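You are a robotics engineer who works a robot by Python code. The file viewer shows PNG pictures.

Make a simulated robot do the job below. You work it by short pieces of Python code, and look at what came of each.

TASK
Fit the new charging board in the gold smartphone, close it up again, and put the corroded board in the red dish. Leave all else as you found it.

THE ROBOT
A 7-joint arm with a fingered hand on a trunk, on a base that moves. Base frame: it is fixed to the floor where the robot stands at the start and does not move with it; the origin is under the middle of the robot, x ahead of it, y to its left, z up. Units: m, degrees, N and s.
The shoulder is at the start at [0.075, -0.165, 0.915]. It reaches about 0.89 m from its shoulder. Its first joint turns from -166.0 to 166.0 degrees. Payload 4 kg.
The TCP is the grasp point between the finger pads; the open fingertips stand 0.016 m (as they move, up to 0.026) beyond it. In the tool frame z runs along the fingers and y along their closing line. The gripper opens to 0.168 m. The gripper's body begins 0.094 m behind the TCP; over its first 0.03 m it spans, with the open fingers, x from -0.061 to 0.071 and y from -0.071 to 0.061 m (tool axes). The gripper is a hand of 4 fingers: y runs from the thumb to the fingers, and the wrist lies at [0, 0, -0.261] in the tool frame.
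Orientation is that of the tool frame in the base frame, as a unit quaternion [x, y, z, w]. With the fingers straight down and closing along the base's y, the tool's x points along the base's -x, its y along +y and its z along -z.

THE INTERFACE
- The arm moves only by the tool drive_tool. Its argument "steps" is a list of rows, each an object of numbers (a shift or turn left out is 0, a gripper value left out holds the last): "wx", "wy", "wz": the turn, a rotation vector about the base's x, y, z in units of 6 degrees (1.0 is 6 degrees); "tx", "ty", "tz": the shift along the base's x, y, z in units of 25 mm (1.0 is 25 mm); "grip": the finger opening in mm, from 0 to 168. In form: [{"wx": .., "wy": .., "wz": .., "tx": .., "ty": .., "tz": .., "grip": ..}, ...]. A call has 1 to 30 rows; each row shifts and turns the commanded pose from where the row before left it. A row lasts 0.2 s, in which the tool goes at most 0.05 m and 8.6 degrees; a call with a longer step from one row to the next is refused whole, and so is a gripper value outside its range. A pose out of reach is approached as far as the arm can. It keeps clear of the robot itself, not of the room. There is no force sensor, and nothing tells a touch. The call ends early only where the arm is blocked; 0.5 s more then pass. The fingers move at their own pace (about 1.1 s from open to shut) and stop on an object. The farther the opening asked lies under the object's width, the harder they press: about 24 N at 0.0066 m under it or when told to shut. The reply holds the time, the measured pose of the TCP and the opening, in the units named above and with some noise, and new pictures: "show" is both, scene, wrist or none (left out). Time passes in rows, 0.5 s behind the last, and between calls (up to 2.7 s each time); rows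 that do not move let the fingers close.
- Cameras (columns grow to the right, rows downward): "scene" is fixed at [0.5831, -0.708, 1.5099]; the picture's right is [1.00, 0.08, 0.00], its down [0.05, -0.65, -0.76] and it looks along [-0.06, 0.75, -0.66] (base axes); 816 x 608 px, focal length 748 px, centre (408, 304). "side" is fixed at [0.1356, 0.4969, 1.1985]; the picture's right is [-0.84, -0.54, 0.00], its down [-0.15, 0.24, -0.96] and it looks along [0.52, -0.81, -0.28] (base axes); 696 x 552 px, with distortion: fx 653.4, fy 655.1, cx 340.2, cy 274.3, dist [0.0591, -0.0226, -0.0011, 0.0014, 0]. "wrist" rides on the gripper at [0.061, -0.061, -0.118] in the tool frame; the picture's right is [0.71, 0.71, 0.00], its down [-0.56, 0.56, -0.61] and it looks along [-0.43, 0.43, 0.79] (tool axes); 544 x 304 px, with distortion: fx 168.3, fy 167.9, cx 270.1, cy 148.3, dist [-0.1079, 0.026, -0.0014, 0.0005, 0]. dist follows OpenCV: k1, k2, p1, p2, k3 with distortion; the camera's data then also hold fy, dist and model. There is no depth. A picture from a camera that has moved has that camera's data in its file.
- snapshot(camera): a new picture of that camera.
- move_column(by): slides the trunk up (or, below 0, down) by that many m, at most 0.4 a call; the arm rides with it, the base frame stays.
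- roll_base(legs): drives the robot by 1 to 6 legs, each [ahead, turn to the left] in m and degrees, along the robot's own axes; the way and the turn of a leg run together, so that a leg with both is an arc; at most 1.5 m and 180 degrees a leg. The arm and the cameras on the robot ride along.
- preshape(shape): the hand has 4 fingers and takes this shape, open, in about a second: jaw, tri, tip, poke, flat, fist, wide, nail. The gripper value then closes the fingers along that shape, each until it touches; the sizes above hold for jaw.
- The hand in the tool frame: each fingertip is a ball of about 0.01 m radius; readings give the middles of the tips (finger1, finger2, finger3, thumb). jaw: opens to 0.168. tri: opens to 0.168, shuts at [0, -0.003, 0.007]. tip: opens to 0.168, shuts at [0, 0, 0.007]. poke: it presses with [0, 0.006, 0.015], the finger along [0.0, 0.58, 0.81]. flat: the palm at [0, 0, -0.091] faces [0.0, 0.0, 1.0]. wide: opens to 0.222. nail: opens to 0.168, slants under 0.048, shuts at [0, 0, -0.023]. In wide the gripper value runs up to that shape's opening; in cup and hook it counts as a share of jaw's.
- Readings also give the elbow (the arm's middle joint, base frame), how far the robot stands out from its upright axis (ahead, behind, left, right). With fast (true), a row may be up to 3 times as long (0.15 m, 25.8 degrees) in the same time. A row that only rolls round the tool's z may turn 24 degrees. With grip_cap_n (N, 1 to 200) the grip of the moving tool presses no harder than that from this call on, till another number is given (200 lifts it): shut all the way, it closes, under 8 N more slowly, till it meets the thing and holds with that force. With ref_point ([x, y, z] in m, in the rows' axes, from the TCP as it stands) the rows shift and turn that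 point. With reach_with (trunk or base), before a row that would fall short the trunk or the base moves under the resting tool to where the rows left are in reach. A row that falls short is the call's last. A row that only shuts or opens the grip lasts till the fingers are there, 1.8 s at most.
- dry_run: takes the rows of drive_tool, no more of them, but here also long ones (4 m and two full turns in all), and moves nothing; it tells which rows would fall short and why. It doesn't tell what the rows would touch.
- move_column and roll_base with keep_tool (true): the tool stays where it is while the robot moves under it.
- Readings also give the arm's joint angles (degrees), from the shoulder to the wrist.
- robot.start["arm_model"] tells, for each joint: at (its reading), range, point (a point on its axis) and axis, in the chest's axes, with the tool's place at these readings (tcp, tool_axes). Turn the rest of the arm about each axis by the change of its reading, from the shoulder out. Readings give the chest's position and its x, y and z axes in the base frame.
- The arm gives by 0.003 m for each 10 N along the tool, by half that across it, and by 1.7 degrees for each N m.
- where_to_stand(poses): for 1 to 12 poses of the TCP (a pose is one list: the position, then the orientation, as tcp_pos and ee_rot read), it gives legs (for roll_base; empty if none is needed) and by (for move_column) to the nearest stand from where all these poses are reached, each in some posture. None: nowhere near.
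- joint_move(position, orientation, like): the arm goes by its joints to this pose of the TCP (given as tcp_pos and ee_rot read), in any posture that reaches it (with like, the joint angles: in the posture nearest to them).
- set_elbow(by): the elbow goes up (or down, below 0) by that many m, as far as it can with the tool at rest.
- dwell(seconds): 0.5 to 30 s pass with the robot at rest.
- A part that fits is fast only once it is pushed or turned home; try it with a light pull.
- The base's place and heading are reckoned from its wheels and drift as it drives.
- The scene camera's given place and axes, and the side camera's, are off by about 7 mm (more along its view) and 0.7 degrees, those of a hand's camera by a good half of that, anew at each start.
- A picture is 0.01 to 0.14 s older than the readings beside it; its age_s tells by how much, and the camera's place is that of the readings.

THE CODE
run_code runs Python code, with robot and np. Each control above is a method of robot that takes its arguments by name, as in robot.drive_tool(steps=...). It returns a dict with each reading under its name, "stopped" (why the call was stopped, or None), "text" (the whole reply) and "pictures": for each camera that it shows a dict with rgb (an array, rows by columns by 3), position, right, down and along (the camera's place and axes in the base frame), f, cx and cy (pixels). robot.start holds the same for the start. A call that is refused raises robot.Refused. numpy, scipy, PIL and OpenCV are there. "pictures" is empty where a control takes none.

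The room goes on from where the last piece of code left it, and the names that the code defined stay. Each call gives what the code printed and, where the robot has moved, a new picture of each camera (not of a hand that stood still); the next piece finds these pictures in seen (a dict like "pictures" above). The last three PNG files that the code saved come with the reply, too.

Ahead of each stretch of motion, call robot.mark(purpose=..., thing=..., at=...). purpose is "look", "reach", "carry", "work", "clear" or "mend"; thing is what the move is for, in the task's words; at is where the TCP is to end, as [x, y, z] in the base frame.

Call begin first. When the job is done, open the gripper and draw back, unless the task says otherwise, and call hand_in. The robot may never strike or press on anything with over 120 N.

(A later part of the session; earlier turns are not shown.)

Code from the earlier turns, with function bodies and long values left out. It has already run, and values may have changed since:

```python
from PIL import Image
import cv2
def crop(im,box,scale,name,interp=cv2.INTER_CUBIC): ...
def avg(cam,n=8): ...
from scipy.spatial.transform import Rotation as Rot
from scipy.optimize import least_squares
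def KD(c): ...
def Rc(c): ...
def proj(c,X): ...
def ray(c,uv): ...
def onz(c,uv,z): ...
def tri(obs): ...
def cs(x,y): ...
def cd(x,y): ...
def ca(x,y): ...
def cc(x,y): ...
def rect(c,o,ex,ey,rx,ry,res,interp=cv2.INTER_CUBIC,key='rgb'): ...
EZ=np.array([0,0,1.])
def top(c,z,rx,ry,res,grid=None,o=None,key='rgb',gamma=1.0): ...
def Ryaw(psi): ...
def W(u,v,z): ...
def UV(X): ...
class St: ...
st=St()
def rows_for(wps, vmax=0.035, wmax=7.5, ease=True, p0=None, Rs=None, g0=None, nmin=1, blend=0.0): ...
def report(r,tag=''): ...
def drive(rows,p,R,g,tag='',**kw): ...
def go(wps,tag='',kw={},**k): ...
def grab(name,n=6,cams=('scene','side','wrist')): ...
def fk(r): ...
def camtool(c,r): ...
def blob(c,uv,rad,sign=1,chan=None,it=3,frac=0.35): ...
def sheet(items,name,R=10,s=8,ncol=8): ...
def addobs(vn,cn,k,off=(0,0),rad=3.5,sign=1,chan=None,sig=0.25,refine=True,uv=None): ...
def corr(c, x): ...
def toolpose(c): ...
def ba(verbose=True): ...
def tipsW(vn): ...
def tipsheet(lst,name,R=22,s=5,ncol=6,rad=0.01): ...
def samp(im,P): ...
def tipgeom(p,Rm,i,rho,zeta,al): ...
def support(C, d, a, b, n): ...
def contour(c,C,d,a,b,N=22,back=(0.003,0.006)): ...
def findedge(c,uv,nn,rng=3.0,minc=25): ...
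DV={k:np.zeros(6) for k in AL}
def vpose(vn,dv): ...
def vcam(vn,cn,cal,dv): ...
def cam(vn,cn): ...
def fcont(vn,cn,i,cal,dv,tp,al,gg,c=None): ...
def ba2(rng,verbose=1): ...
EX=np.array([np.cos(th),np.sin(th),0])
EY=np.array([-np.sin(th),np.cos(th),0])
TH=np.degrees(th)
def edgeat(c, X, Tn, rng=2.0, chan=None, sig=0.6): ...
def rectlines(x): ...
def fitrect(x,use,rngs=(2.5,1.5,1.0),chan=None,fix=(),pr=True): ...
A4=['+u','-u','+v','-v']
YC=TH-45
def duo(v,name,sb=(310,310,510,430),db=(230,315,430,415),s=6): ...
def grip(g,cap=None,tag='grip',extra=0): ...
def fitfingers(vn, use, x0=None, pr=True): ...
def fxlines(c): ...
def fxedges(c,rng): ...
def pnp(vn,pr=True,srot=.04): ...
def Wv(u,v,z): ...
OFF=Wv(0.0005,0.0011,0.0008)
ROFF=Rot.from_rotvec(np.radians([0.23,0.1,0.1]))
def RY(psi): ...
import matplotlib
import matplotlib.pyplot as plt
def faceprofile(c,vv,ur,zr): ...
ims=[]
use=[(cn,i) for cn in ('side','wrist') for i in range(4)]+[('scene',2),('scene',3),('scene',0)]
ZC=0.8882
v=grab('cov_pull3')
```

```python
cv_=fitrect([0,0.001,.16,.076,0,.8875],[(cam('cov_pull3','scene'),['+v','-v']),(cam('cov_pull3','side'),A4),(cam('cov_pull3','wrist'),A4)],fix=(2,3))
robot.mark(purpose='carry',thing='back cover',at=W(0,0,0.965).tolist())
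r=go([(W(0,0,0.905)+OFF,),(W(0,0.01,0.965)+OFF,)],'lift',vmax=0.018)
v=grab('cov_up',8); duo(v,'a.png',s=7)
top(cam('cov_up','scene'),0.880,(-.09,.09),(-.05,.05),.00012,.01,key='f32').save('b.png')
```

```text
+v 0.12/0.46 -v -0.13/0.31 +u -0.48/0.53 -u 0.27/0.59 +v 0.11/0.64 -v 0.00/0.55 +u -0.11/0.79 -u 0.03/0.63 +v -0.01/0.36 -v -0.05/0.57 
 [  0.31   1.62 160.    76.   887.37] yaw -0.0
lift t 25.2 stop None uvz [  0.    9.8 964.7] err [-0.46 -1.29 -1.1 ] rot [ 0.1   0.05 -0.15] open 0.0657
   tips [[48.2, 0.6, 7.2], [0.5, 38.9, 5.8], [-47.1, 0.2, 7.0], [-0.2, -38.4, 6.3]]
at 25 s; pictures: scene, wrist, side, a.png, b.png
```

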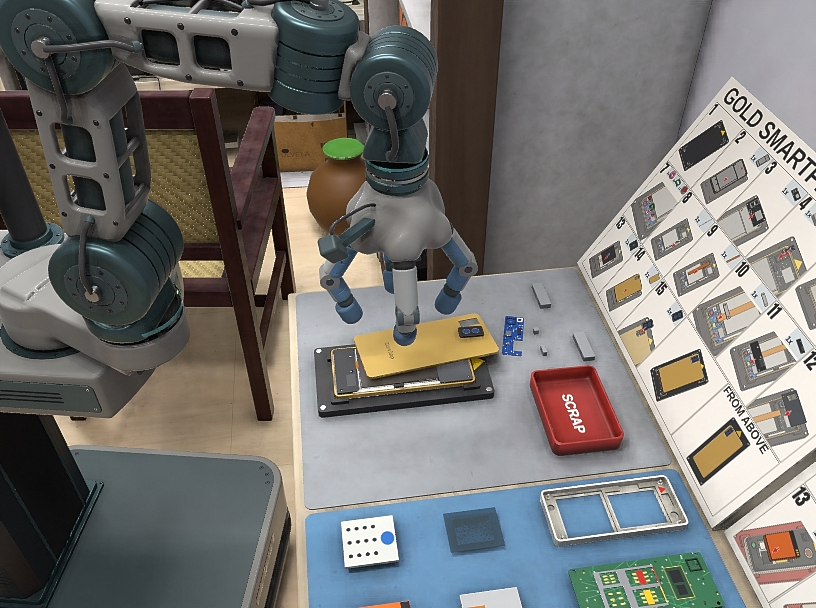

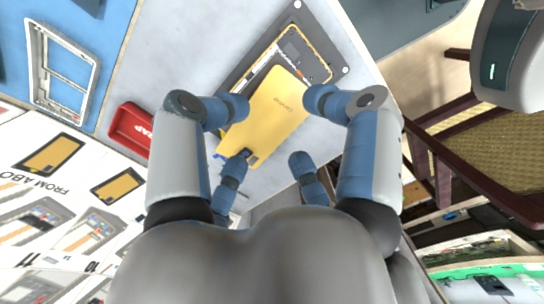

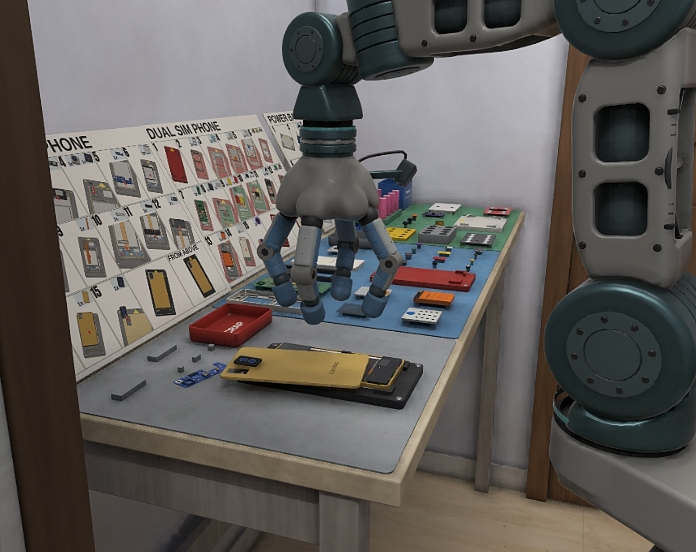

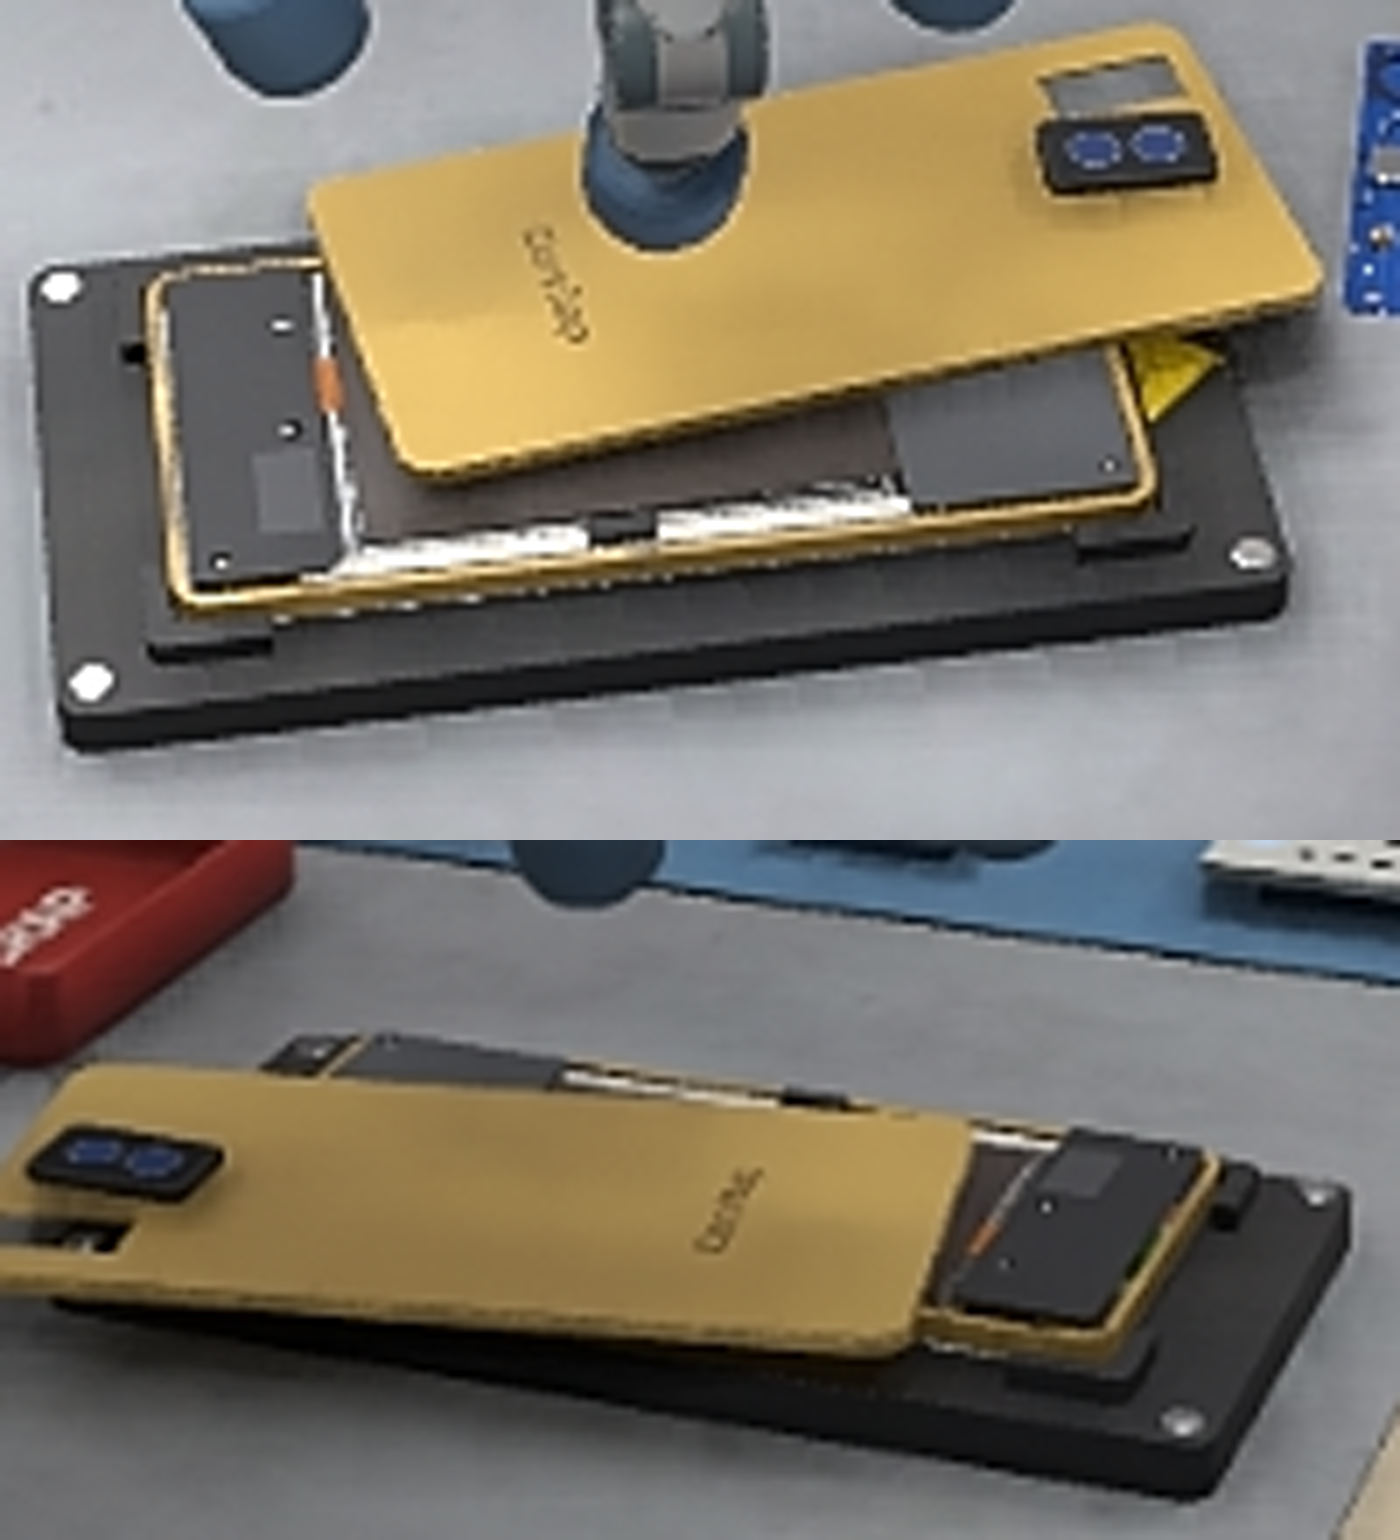

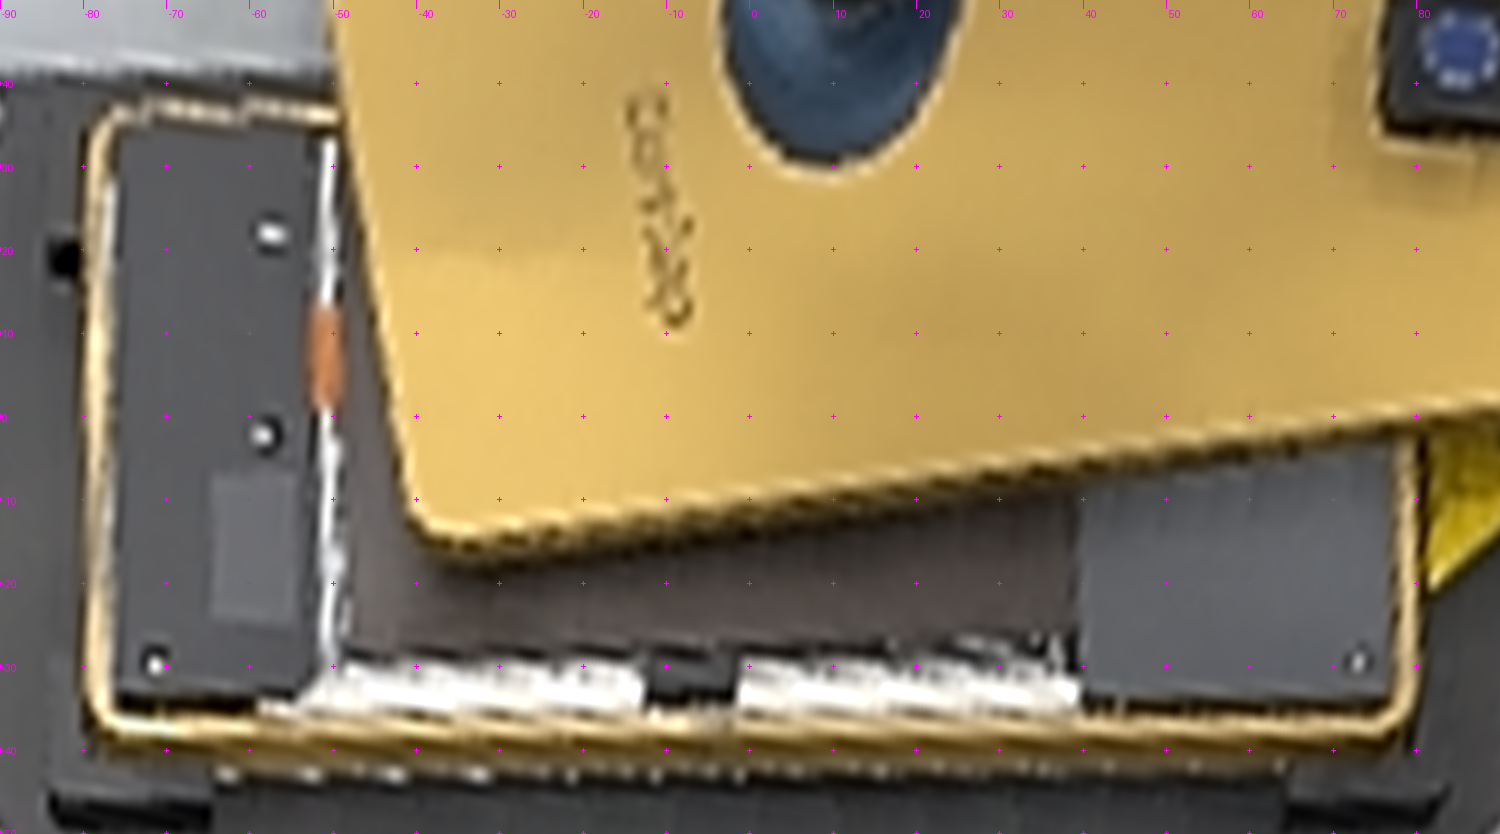

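```python
vn='cov_up'; pnp(vn)
def rl3(x):
    cu,cv,L,Wd,ya,z,tu,tv=x; e1=np.cos(ya)*EX+np.sin(ya)*EY; e2=np.cross(EZ,e1); e1=e1+tu*EZ; e2=e2+tv*EZ; C=W(cu,cv,z); s=np.linspace(-1,1,25)[:,None]
    return {'+u':(C+e1*L/2+e2*s*Wd*.38,e2),'-u':(C-e1*L/2+e2*s*Wd*.38,e2),'+v':(C+e2*Wd/2+e1*s*L*.43,e1),'-v':(C-e2*Wd/2+e1*s*L*.43,e1)}
def fitrect3(x,use,rngs=(2.5,1.5,1.0),chan=None,fix=(2,3),pr=True):
    x=np.array(x,float); x00=x.copy()
    for rng in rngs:
        Ls=rl3(x); E=[(c,k)+edgeat(c,*Ls[k],rng,chan) for c,ks in use for k in ks]
        def f(y,lab=False):
            Ls=rl3(y); r=[]
            for c,k,e,nn,g in E:
                d=((proj(c,Ls[k][0])-e)*nn).sum(1); r+=list(d)
                if lab: print(k,'%.2f/%.2f'%(np.median(d),d.std()),end=' ')
            return np.r_[r,[(y[i]-x00[i])*1e6 for i in fix]]
        x=least_squares(f,x,x_scale=1e-3,loss='cauchy',f_scale=.3).x
    if pr: f(x,True); print('\n c',np.round(x[[0,1,5]]*1000,2),'size',np.round(x[2:4]*1000,2),'yaw',round(np.degrees(x[4]),2),'tilt',np.round(np.degrees(x[6:]),2))
    return x
cS,cD,cW=[cam(vn,k) for k in ('scene','side','wrist')]
def sA(x,y): return np.array([310+(x+.5)/7-.5,310+(y+.5)/7-.5])
def dA(x,y): return np.array([230+(x+.5)/7-.5,315+(y-840+.5)/7-.5])
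for nm,a,b in [('c-u-v',sA(415,470),dA(970,1128)),('c-u+v',sA(312,190),dA(905,1335)),('c+u-v',sA(1320,280),dA(80,1068)),('lens a',sA(1158,143),dA(97,1152)),('lens b',sA(1093,148),dA(155,1160)),('spk screw',sA(289,429),dA(1046,1206)),('spk screw2',sA(220,562),dA(1172,1154)),('top screw',sA(1109,465),dA(386,1043))]:
    X,e=tri([(cS,a),(cD,b)]); print(nm,UV(X)*1000,e)
cv_=fitrect3([0.035,0.027,.16,.076,np.radians(7),.885,0,0],[(cS,A4),(cD,['-u','+v','-v'])],rngs=(4,3,2,1))
dish=fitrect([0.187,-0.087,.078,.110,0,.882],[(cam('start','scene'),['+u','+v']),(cam('start','side'),['+u','-v'])],rngs=(3,2,1),fix=(4,5))
a=np.array(top(cam('start','scene'),0.882,(.10,.30),(-.17,.0),.0003,.01)); b=np.array(top(cam('start','side'),0.882,(.10,.30),(-.17,.0),.0003,.01))
Image.fromarray(np.hstack([a,b])).save('a.png')
```

```text
cov_up n [('+u', 8), ('-u', 24), ('+v', 2), ('-v', 20)] rms 0.19 dv [-0.01 -0.   -0.01] [-0.1 -1.5 -0.1] sd [0.12 0.13 0.33] 
    TCP [ -0.15  10.31 964.56] -cmd [-0.65 -0.79 -1.24] rot [ 0.08 -0.07 -0.08]
c-u-v [-39.3099 -19.9486 886.0936] [array([-0.25,  0.11]), array([-0.25, -0.07])]
c-u+v [-50.4508  50.7609 882.3976] [array([-0.67,  0.29]), array([-0.78, -0.23])]
c+u-v [115.7277   3.7567 883.6737] [array([ 0.15, -0.11]), array([0.16, 0.09])]
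lens a [ 94.7482  38.1177 885.4894] [array([-0.24,  0.18]), array([-0.28, -0.14])]
lens b [ 83.6177  38.4174 885.744 ] [array([-0.09,  0.07]), array([-0.11, -0.05])]
spk screw [-58.0413  -3.5578 881.6545] [array([ 0.13, -0.05]), array([0.14, 0.03])]
spk screw2 [-71.6693 -31.091  881.6703] [array([-0.15,  0.05]), array([-0.14, -0.03])]
top screw [ 72.8297 -30.414  881.2483] [array([ 0.11, -0.07]), array([0.1 , 0.05])]
+u 0.01/0.13 -u 0.01/0.34 +v -0.95/0.22 -v 0.13/0.10 -u -0.02/0.21 +v -0.12/0.31 -v 0.16/0.33 
 c [ 33.02  27.7  881.84] size [160.  76.] yaw 8.01 tilt [-1.12 -5.19]
+u 0.06/0.62 +v 0.08/0.68 +u -0.50/0.32 -v -0.00/0.70 
 [ 2468.97   -86.51 -4497.16   105.6    882.  ] yaw -0.0
at 25 s; pictures: a.png
```

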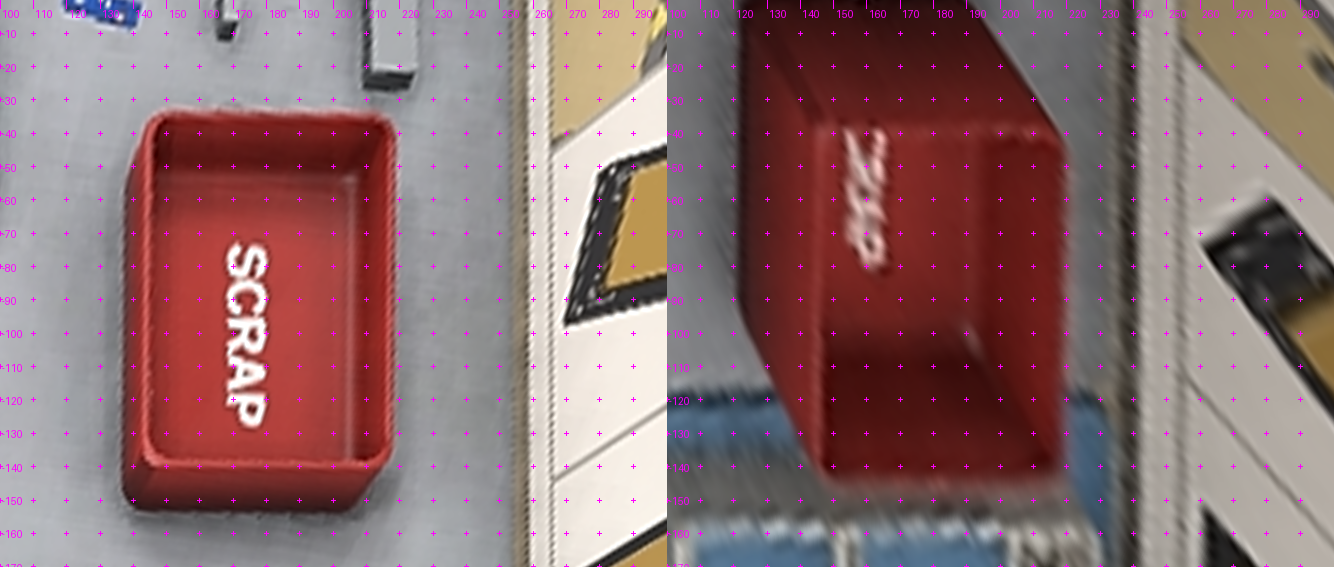

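```python
def pushpose(mu,mv,mz,yaw,tilt,g):
    R=Rot.from_euler('z',yaw,degrees=True)*Rot.from_rotvec(EX*np.radians(tilt))*Ryaw(YC); rho=g/2000+0.0093
    return (W(mu,mv,mz)-R.apply([rho/2,rho/2,0.007])+OFF,ROFF*R,g)
ya=np.radians(8); e1=np.array([np.cos(ya),np.sin(ya)]); e2=np.array([-e1[1],e1[0]])
M0=np.array([0.033,0.0277])+0.0155*e1+(0.038+0.0095+0.005)*e2; print(M0)
robot.mark(purpose='mend',thing='back cover: nudge it back over the frame',at=pushpose(*M0,0.876,8,-12,128)[0].tolist())
r=go([pushpose(*M0,0.905,8,-12,128),pushpose(*M0,0.876,8,-12,128)],'to edge',vmax=0.02,wmax=7)
v=grab('push0'); pnp('push0'); duo(v,'a.png',sb=(320,280,520,420),db=(200,310,400,410),s=5)
```

```text
[0.041  0.0818]
to edge t 27.3 stop None uvz [ 49.1  33.8 893.7] err [ 0.75 -0.43 -0.72] rot [ 0.1  -0.07  0.01] open 0.1301
   tips [[72.7, 0.3, 7.7], [-0.6, 73.1, 6.5], [-73.2, 0.3, 7.7], [0.3, -73.3, 6.9]]
push0 n [('+u', 9), ('-v', 13)] rms 0.15 dv [-0.    0.01  0.  ] [-0.7 -0.5 -0.5] sd [0.59 0.27 0.52] 
    TCP [ 48.6   33.55 893.73] -cmd [ 0.21 -0.64 -0.69] rot [-0.07 -0.03  0.06]
at 27 s; pictures: scene, wrist, side, a.png
```

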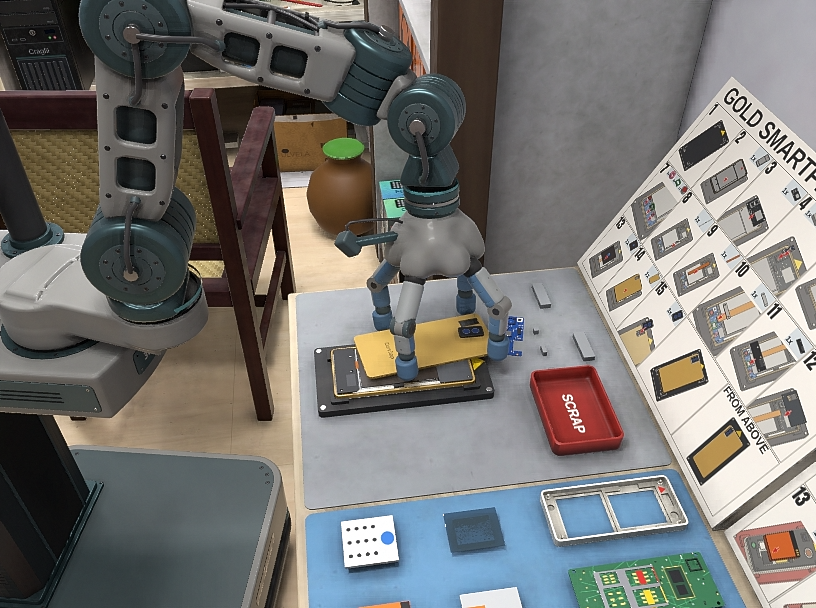

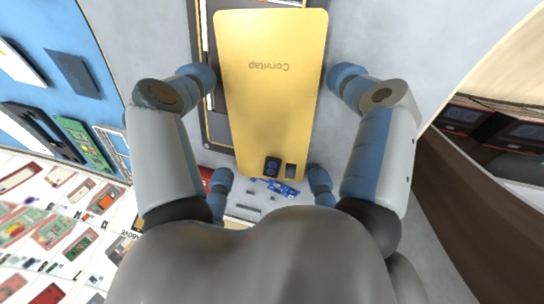

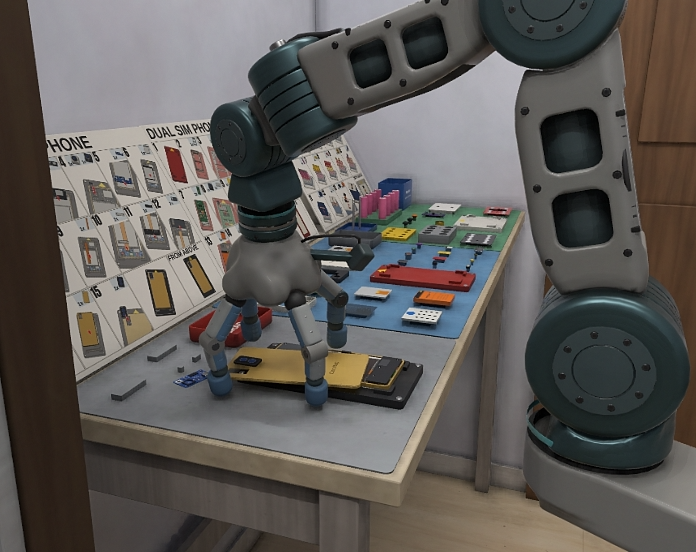

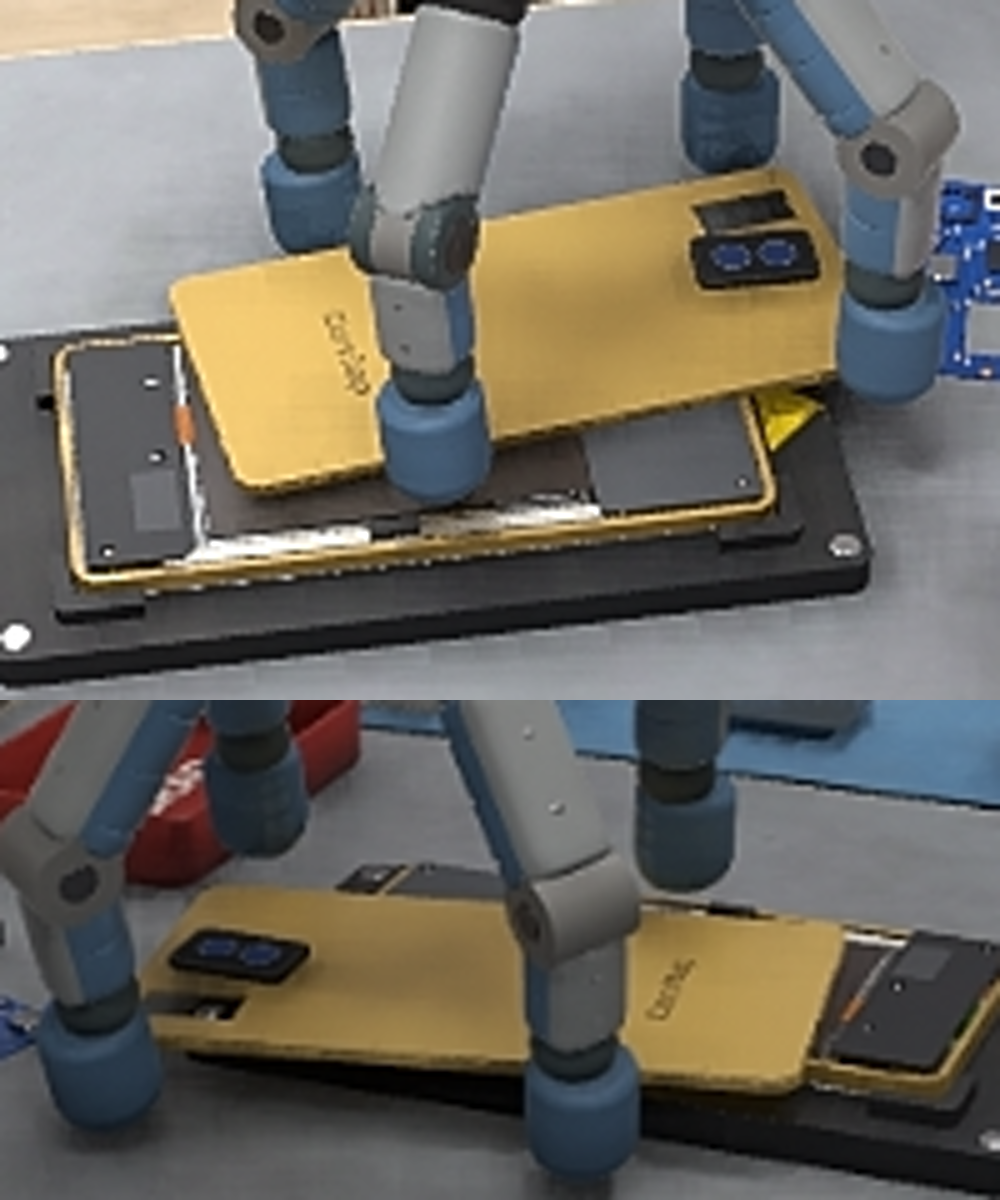

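```python
r=go([pushpose(0.046,0.063,0.8775,0,-12,128),pushpose(0.0465,0.058,0.880,0,-12,128),pushpose(0.047,0.055,0.882,0,-12,128)],'push',vmax=0.004,wmax=1.6,ease=False)
v=grab('push1'); pnp('push1'); duo(v,'a.png',sb=(320,290,520,420),db=(200,310,400,410),s=5)
cS,cD,cW=[cam('push1',k) for k in ('scene','side','wrist')]
cv_=fitrect3([0.033,0.0075,.16,.076,0,.883,-0.02,-.03],[(cS,['-u','-v']),(cD,['-u','+v','-v']),(cW,A4)],rngs=(5,4,3,2,1))
```

```text
push t 29.3 stop None uvz [ 47.2   5.8 900.5] err [-0.28 -1.07  0.08] rot [ 0.09 -0.    0.04] open 0.1303
   tips [[72.7, 0.3, 7.7], [-0.6, 73.1, 6.5], [-73.2, 0.3, 7.7], [0.3, -73.3, 6.9]]
push1 n [('+u', 4), ('+v', 18), ('-v', 19)] rms 0.2 dv [-0.    0.01  0.02] [-1.2 -0.5 -0.7] sd [0.43 0.12 0.2 ] 
    TCP [ 47.12   6.02 900.34] -cmd [-0.38 -0.84 -0.09] rot [ 0.01 -0.05  0.  ]
-u 0.64/0.78 -v 0.22/0.35 -u 0.26/0.11 +v -0.15/0.49 -v -0.04/0.45 +u 0.26/0.63 -u -0.20/0.39 +v -0.01/0.16 -v 0.14/0.56 
 c [ 30.91   7.8  883.94] size [160.  76.] yaw 0.22 tilt [-0.39 -1.6 ]
at 29 s; pictures: scene, wrist, side, a.png
```

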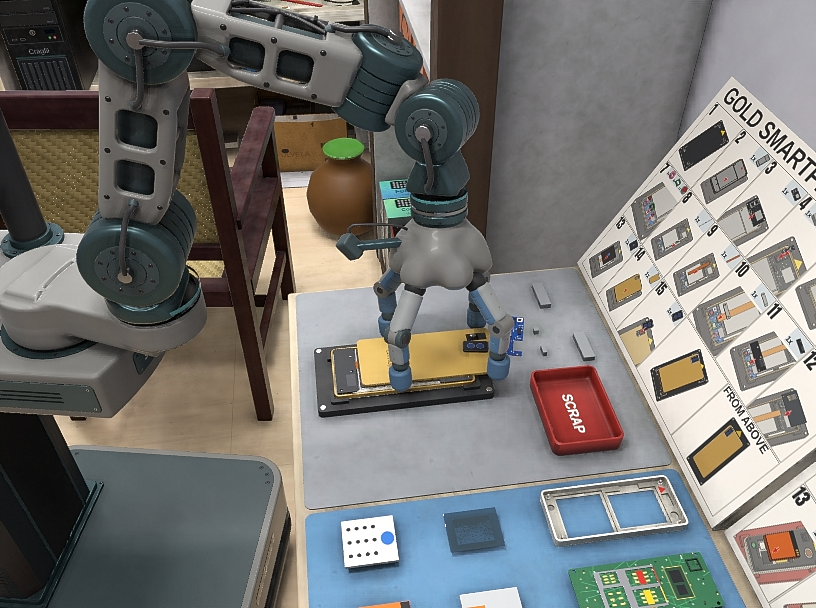

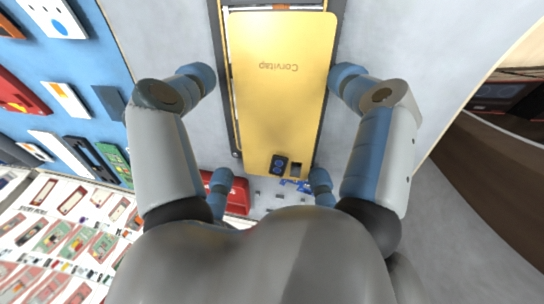

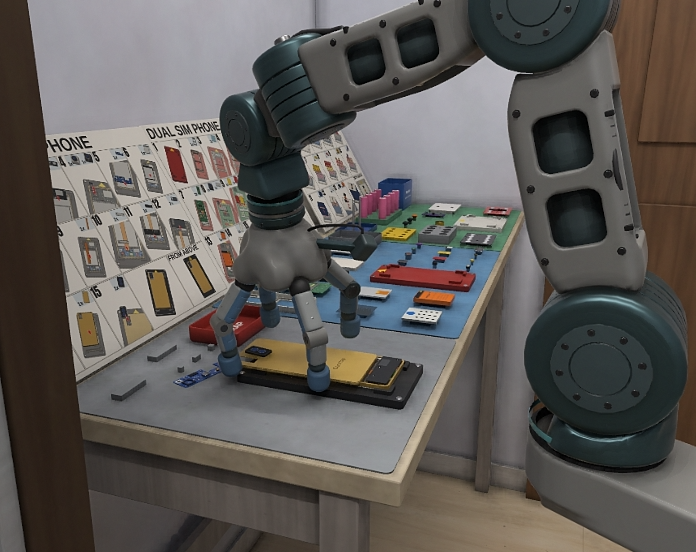

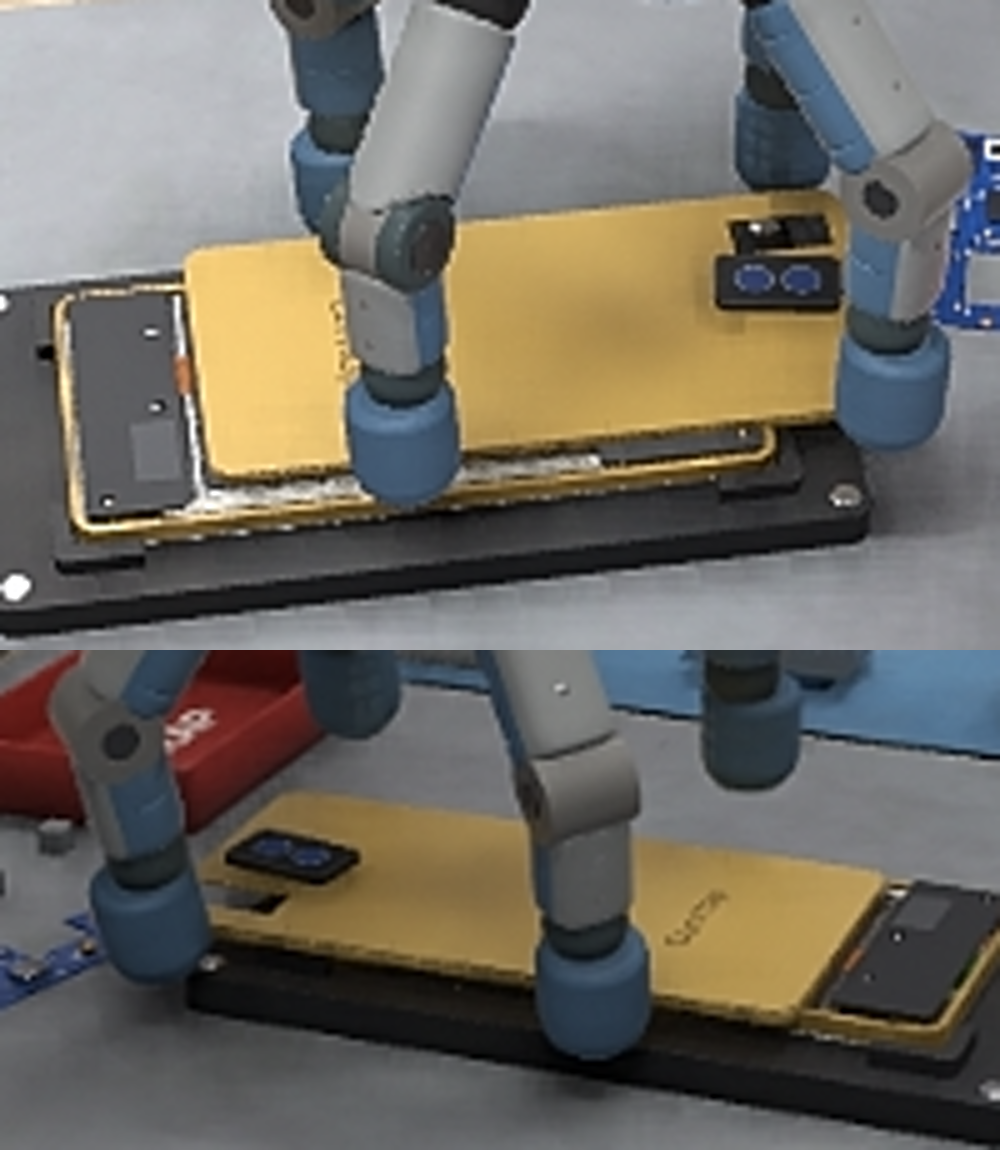

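```python
r=go([pushpose(0.0475,0.0495,0.8828,0,-7,128),pushpose(0.0475,0.049,0.8828,0,0,128)],'push',vmax=0.004,wmax=2.5,ease=False)
v=grab('push2'); pnp('push2'); duo(v,'a.png',sb=(320,290,520,420),db=(200,310,400,410),s=5)
cS,cD,cW=[cam('push2',k) for k in ('scene','side','wrist')]
cv_=fitrect3([0.031,0.002,.16,.076,0,.8835,-0.01,-.02],[(cS,['-u','-v','+v']),(cD,['-u','+v','-v']),(cW,A4)],rngs=(3,2,1))
```

```text
push t 30.8 stop None uvz [ 47.3  -2.6 891.3] err [-0.74 -0.9   0.7 ] rot [-0.23 -0.1  -0.02] open 0.1303
   tips [[72.7, 0.3, 7.7], [-0.6, 73.1, 6.5], [-73.2, 0.3, 7.7], [0.3, -73.3, 6.9]]
push2 n [('+u', 2), ('+v', 16), ('-v', 17)] rms 0.12 dv [-0. -0. -0.] [-0.3 -0.9 -1.5] sd [0.45 0.13 0.18] 
    TCP [ 47.78  -2.5  890.69] -cmd [-0.22 -0.77  0.09] rot [-0.26 -0.11  0.08]
-u 0.37/0.73 -v 0.12/0.51 +v 0.17/0.45 -u 0.14/0.24 +v -0.00/0.44 -v -0.03/0.43 +u 0.07/0.61 -u -0.14/0.47 +v 0.01/0.22 -v -0.11/0.24 
 c [ 30.94   1.77 883.83] size [160.  76.] yaw 0.14 tilt [-0.27 -1.61]
at 31 s; pictures: scene, wrist, side, a.png
```

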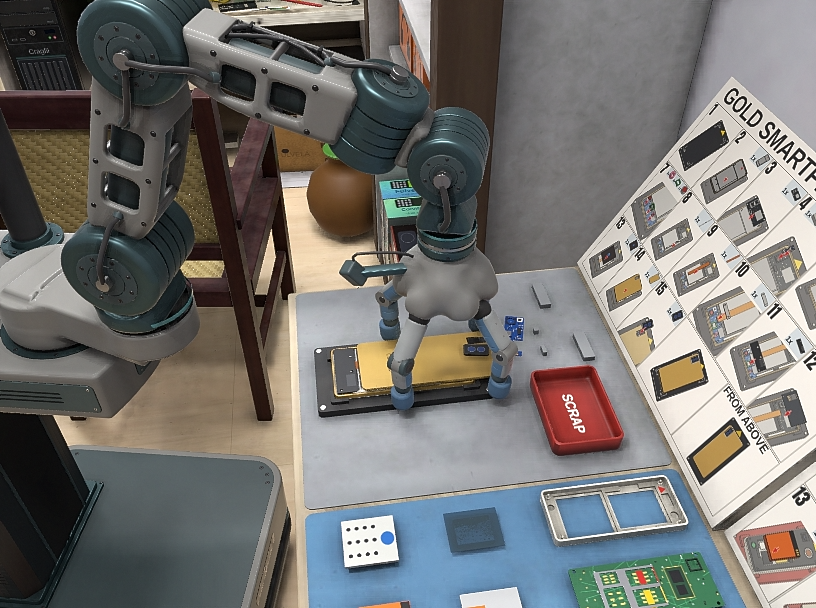

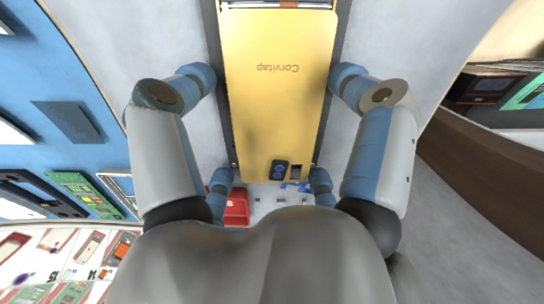

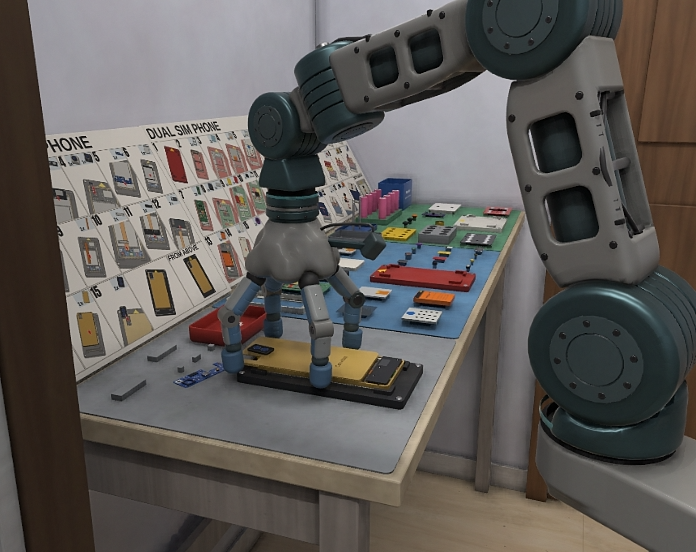

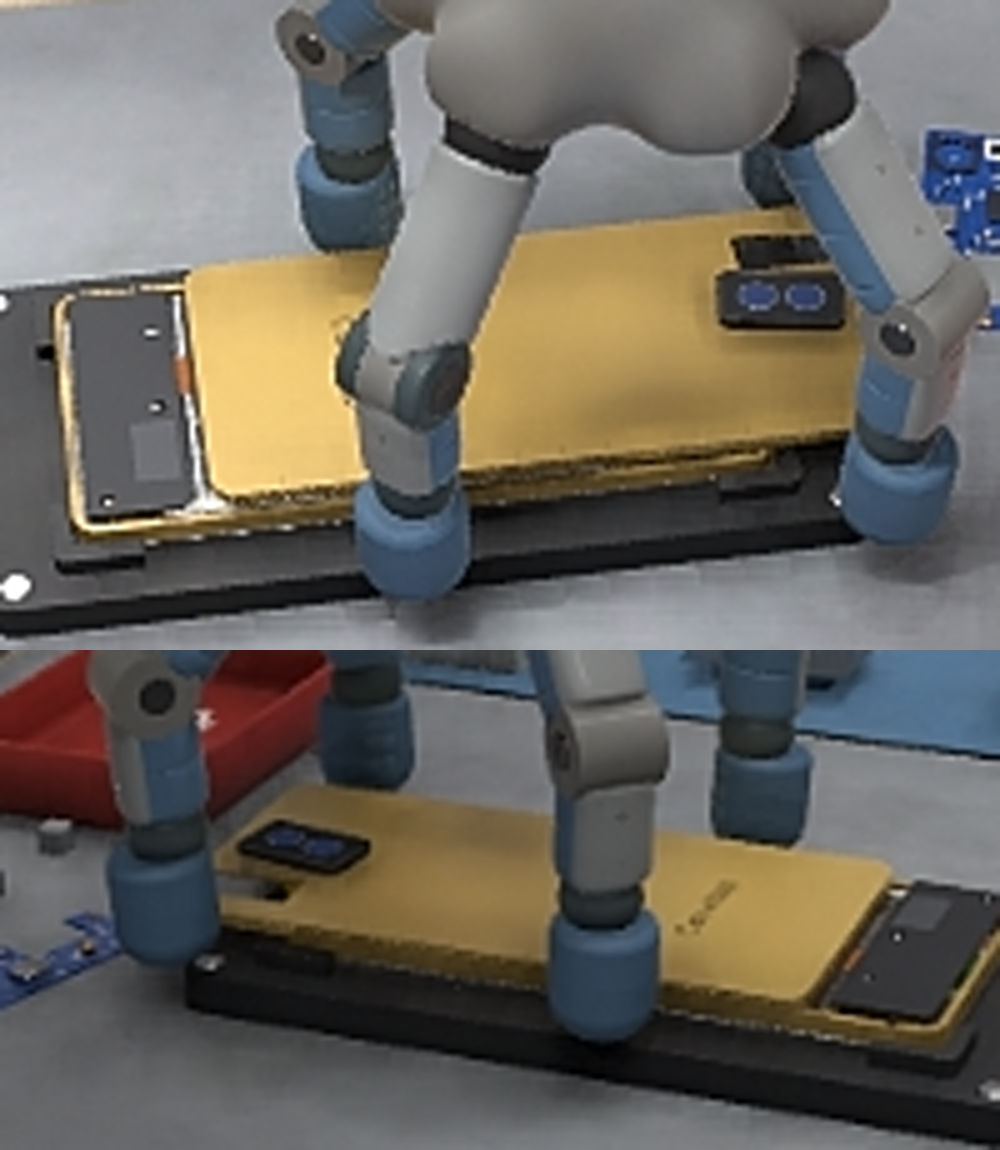

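```python
robot.mark(purpose='mend',thing='back cover: grip it lightly',at=W(0.0475,0.0013,0.8898).tolist())
p1=st.p+Wv(0,0.0038,-0.0009)
r=go([(st.p+Wv(0,0.0038,-0.0003),None,118),(p1,None,111)],'close',nmin=4,kw=dict(grip_cap_n=4))
def covfit(vn,x0,rngs=(3,2,1)):
    cS,cD,cW=[cam(vn,k) for k in ('scene','side','wrist')]
    return fitrect3(x0,[(cS,['-u','-v','+v']),(cD,['-u','+v','-v']),(cW,A4)],rngs=rngs)
v=grab('g4'); pnp('g4'); cv_=covfit('g4',cv_)
r=go([(st.p+[0,0,0.006],)],'lift',vmax=0.003,ease=False)
v=grab('g4b'); pnp('g4b'); x=cv_.copy(); x[5]+=0.005; cv_=covfit('g4b',x,(4,3,2,1)); duo(v,'a.png',sb=(320,290,520,420),db=(200,310,400,410),s=5)
```

```text
close t 32.3 stop None uvz [ 47.3   1.2 890. ] err [-0.7  -0.91  0.3 ] rot [-0.23 -0.1  -0.02] open 0.1125
   tips [[64.3, 0.0, 7.5], [-0.5, 64.6, 7.1], [-64.9, 0.0, 6.8], [0.4, -66.2, 7.2]]
g4 n [('+u', 3), ('+v', 15), ('-v', 15)] rms 0.1 dv [-0.    0.    0.01] [-0.5 -0.5  0.2] sd [0.39 0.12 0.18] 
    TCP [ 48.73   1.17 889.36] -cmd [ 0.73 -0.9  -0.34] rot [-0.19 -0.08  0.03]
-u 0.27/0.22 -v -0.08/0.48 +v 0.37/0.49 -u -0.06/0.13 +v 0.32/0.52 -v 0.12/0.41 +u -0.07/0.55 -u -1.01/0.79 +v 0.12/0.41 -v -0.21/0.32 
 c [ 30.75   0.4  883.13] size [160.  76.] yaw 0.1 tilt [-0.1  -0.04]
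lift t 33.3 stop None uvz [ 48.9   1.2 895. ] err [ 0.85 -0.85 -0.7 ] rot [-0.23 -0.1  -0.02] open 0.112
   tips [[64.3, 0.0, 7.5], [-0.5, 64.6, 7.1], [-64.9, 0.0, 6.8], [0.4, -66.2, 7.2]]
g4b n [('+v', 16), ('-v', 16)] rms 0.12 dv [-0.  0.  0.] [ 0.2 -0.9 -1.5] sd [0.78 0.19 0.19] 
    TCP [ 48.63   1.42 895.65] -cmd [ 0.63 -0.65 -0.05] rot [-0.22 -0.17  0.03]
-u 0.41/0.37 -v 0.03/0.51 +v 0.37/0.53 -u 0.02/0.30 +v 0.13/0.59 -v -0.03/0.43 +u 0.25/0.69 -u -0.17/0.67 +v 0.02/0.44 -v -0.15/0.38 
 c [ 30.4    0.72 889.02] size [160.  76.] yaw 0.1 tilt [ 0.   -0.07]
at 33 s; pictures: scene, wrist, side, a.png
```

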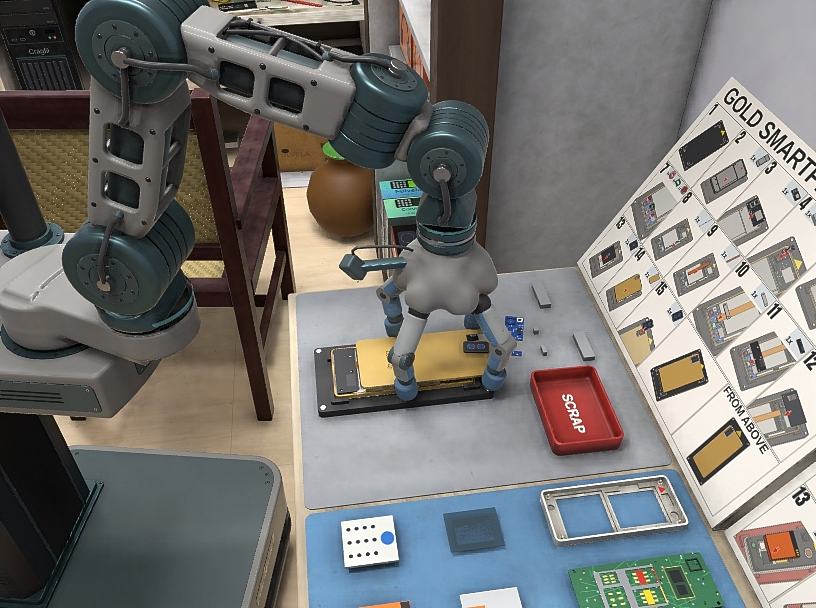

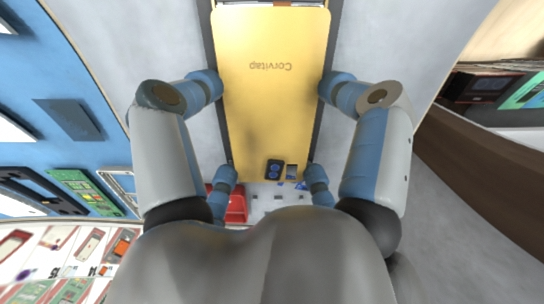

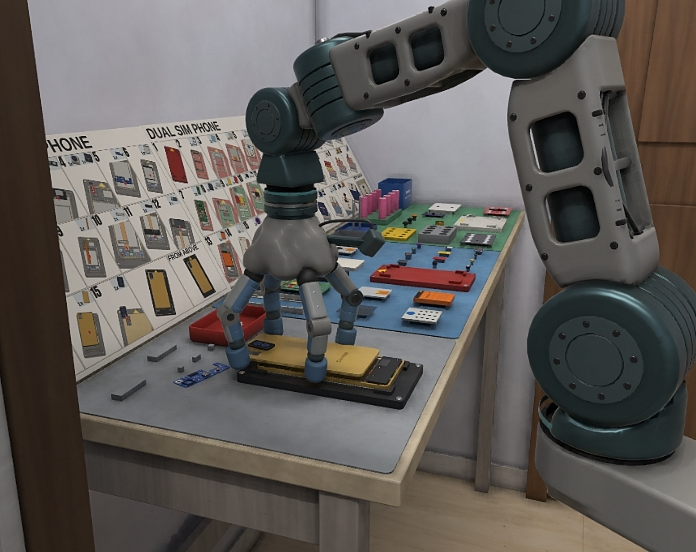

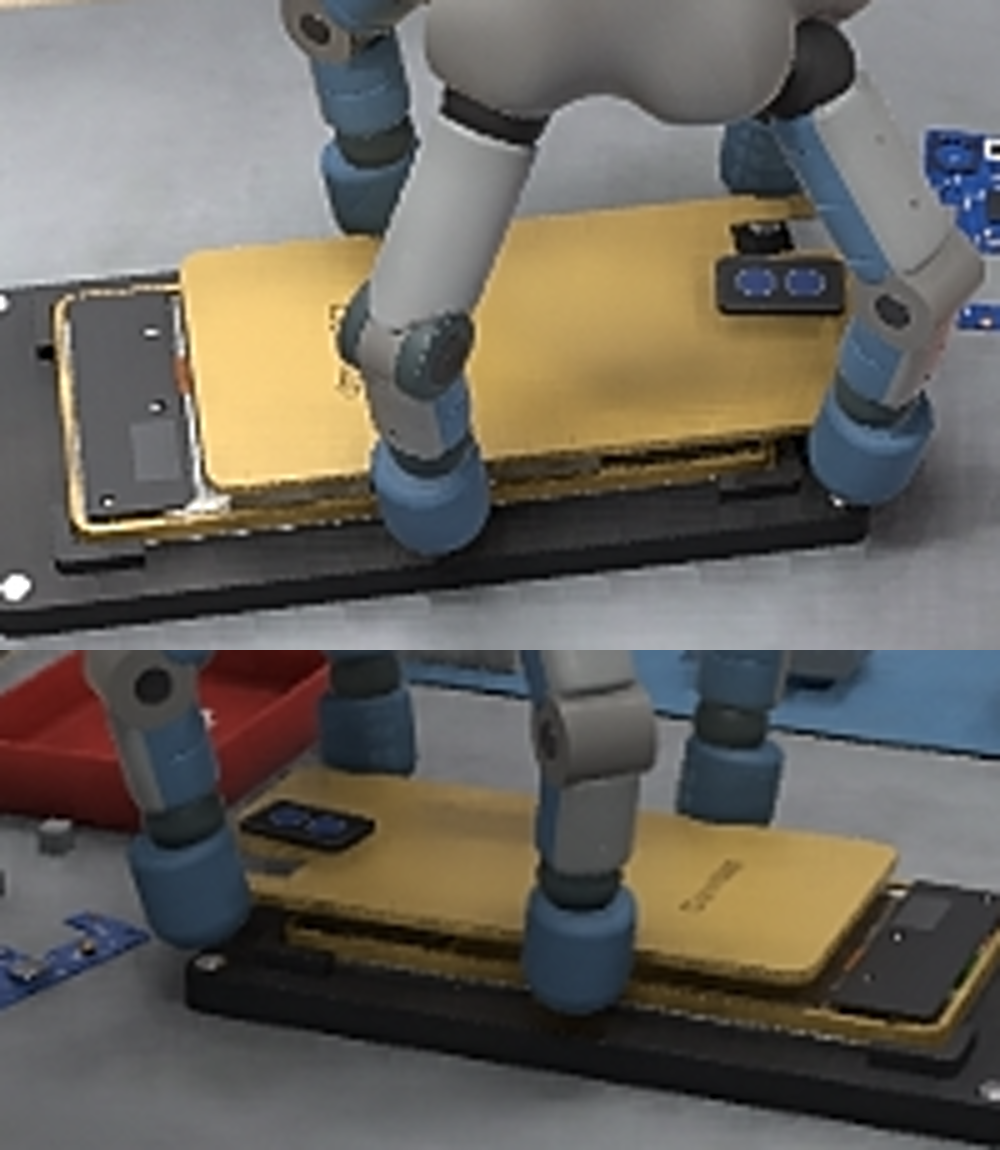

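```python
OFF=Wv(0.0001,0.0008,0.0003); ROFF=Rot.from_rotvec(np.radians([0.3,0.14,0.07]))
PARK=(0.190,-0.088)
robot.mark(purpose='carry',thing='back cover, to rest on the rim of the red dish',at=W(*PARK,0.8932).tolist())
r=go([(W(0.049,0.001,0.906)+OFF,RY(YC)),(W(0.06,-0.006,0.910)+OFF,RY(YC+3)),(W(0.182,-0.083,0.910)+OFF,RY(TH-2)),(W(*PARK,0.905)+OFF,RY(TH))],'carry',vmax=0.02,wmax=5)
v=grab('park0'); pnp('park0')
p,Rm=vpose('park0',DV['park0']); q=UV(p)
cS,cD,cW=[cam('park0',k) for k in ('scene','side','wrist')]
cv_=fitrect3([q[0]-.0125,q[1]-.0134,.16,.076,np.radians(45),q[2]-0.0066,0,0],[(cS,A4),(cD,A4),(cW,A4)],rngs=(3,2,1))
```

```text
carry t 36.2 stop None uvz [190.1 -86.2 906.3] err [0.04 1.04 1.  ] rot [-0.19 -0.13 -0.09] open 0.1119
   tips [[64.3, 0.0, 7.5], [-0.5, 64.6, 7.1], [-64.9, 0.0, 6.8], [0.7, -65.2, 6.9]]
park0 n [('+u', 4), ('+v', 2), ('-v', 11)] rms 0.21 dv [-0.01 -0.    0.01] [-1.2 -1.6 -0.9] sd [0.28 0.34 0.54] 
    TCP [188.95 -86.7  905.92] -cmd [-1.15  0.5   0.62] rot [-0.13 -0.09 -0.12]
+u 0.26/0.79 -u -0.98/0.75 +v 0.14/0.41 -v 0.43/0.80 +u 0.06/0.44 -u -0.27/0.39 +v -0.13/0.55 -v -0.08/0.60 +u -0.35/0.70 -u -0.00/0.12 +v -0.08/0.45 -v 0.24/0.61 
 c [176.92 -98.75 898.36] size [160.  76.] yaw 45.15 tilt [-0.53 -2.12]
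at 36 s; pictures: scene, wrist, side
```

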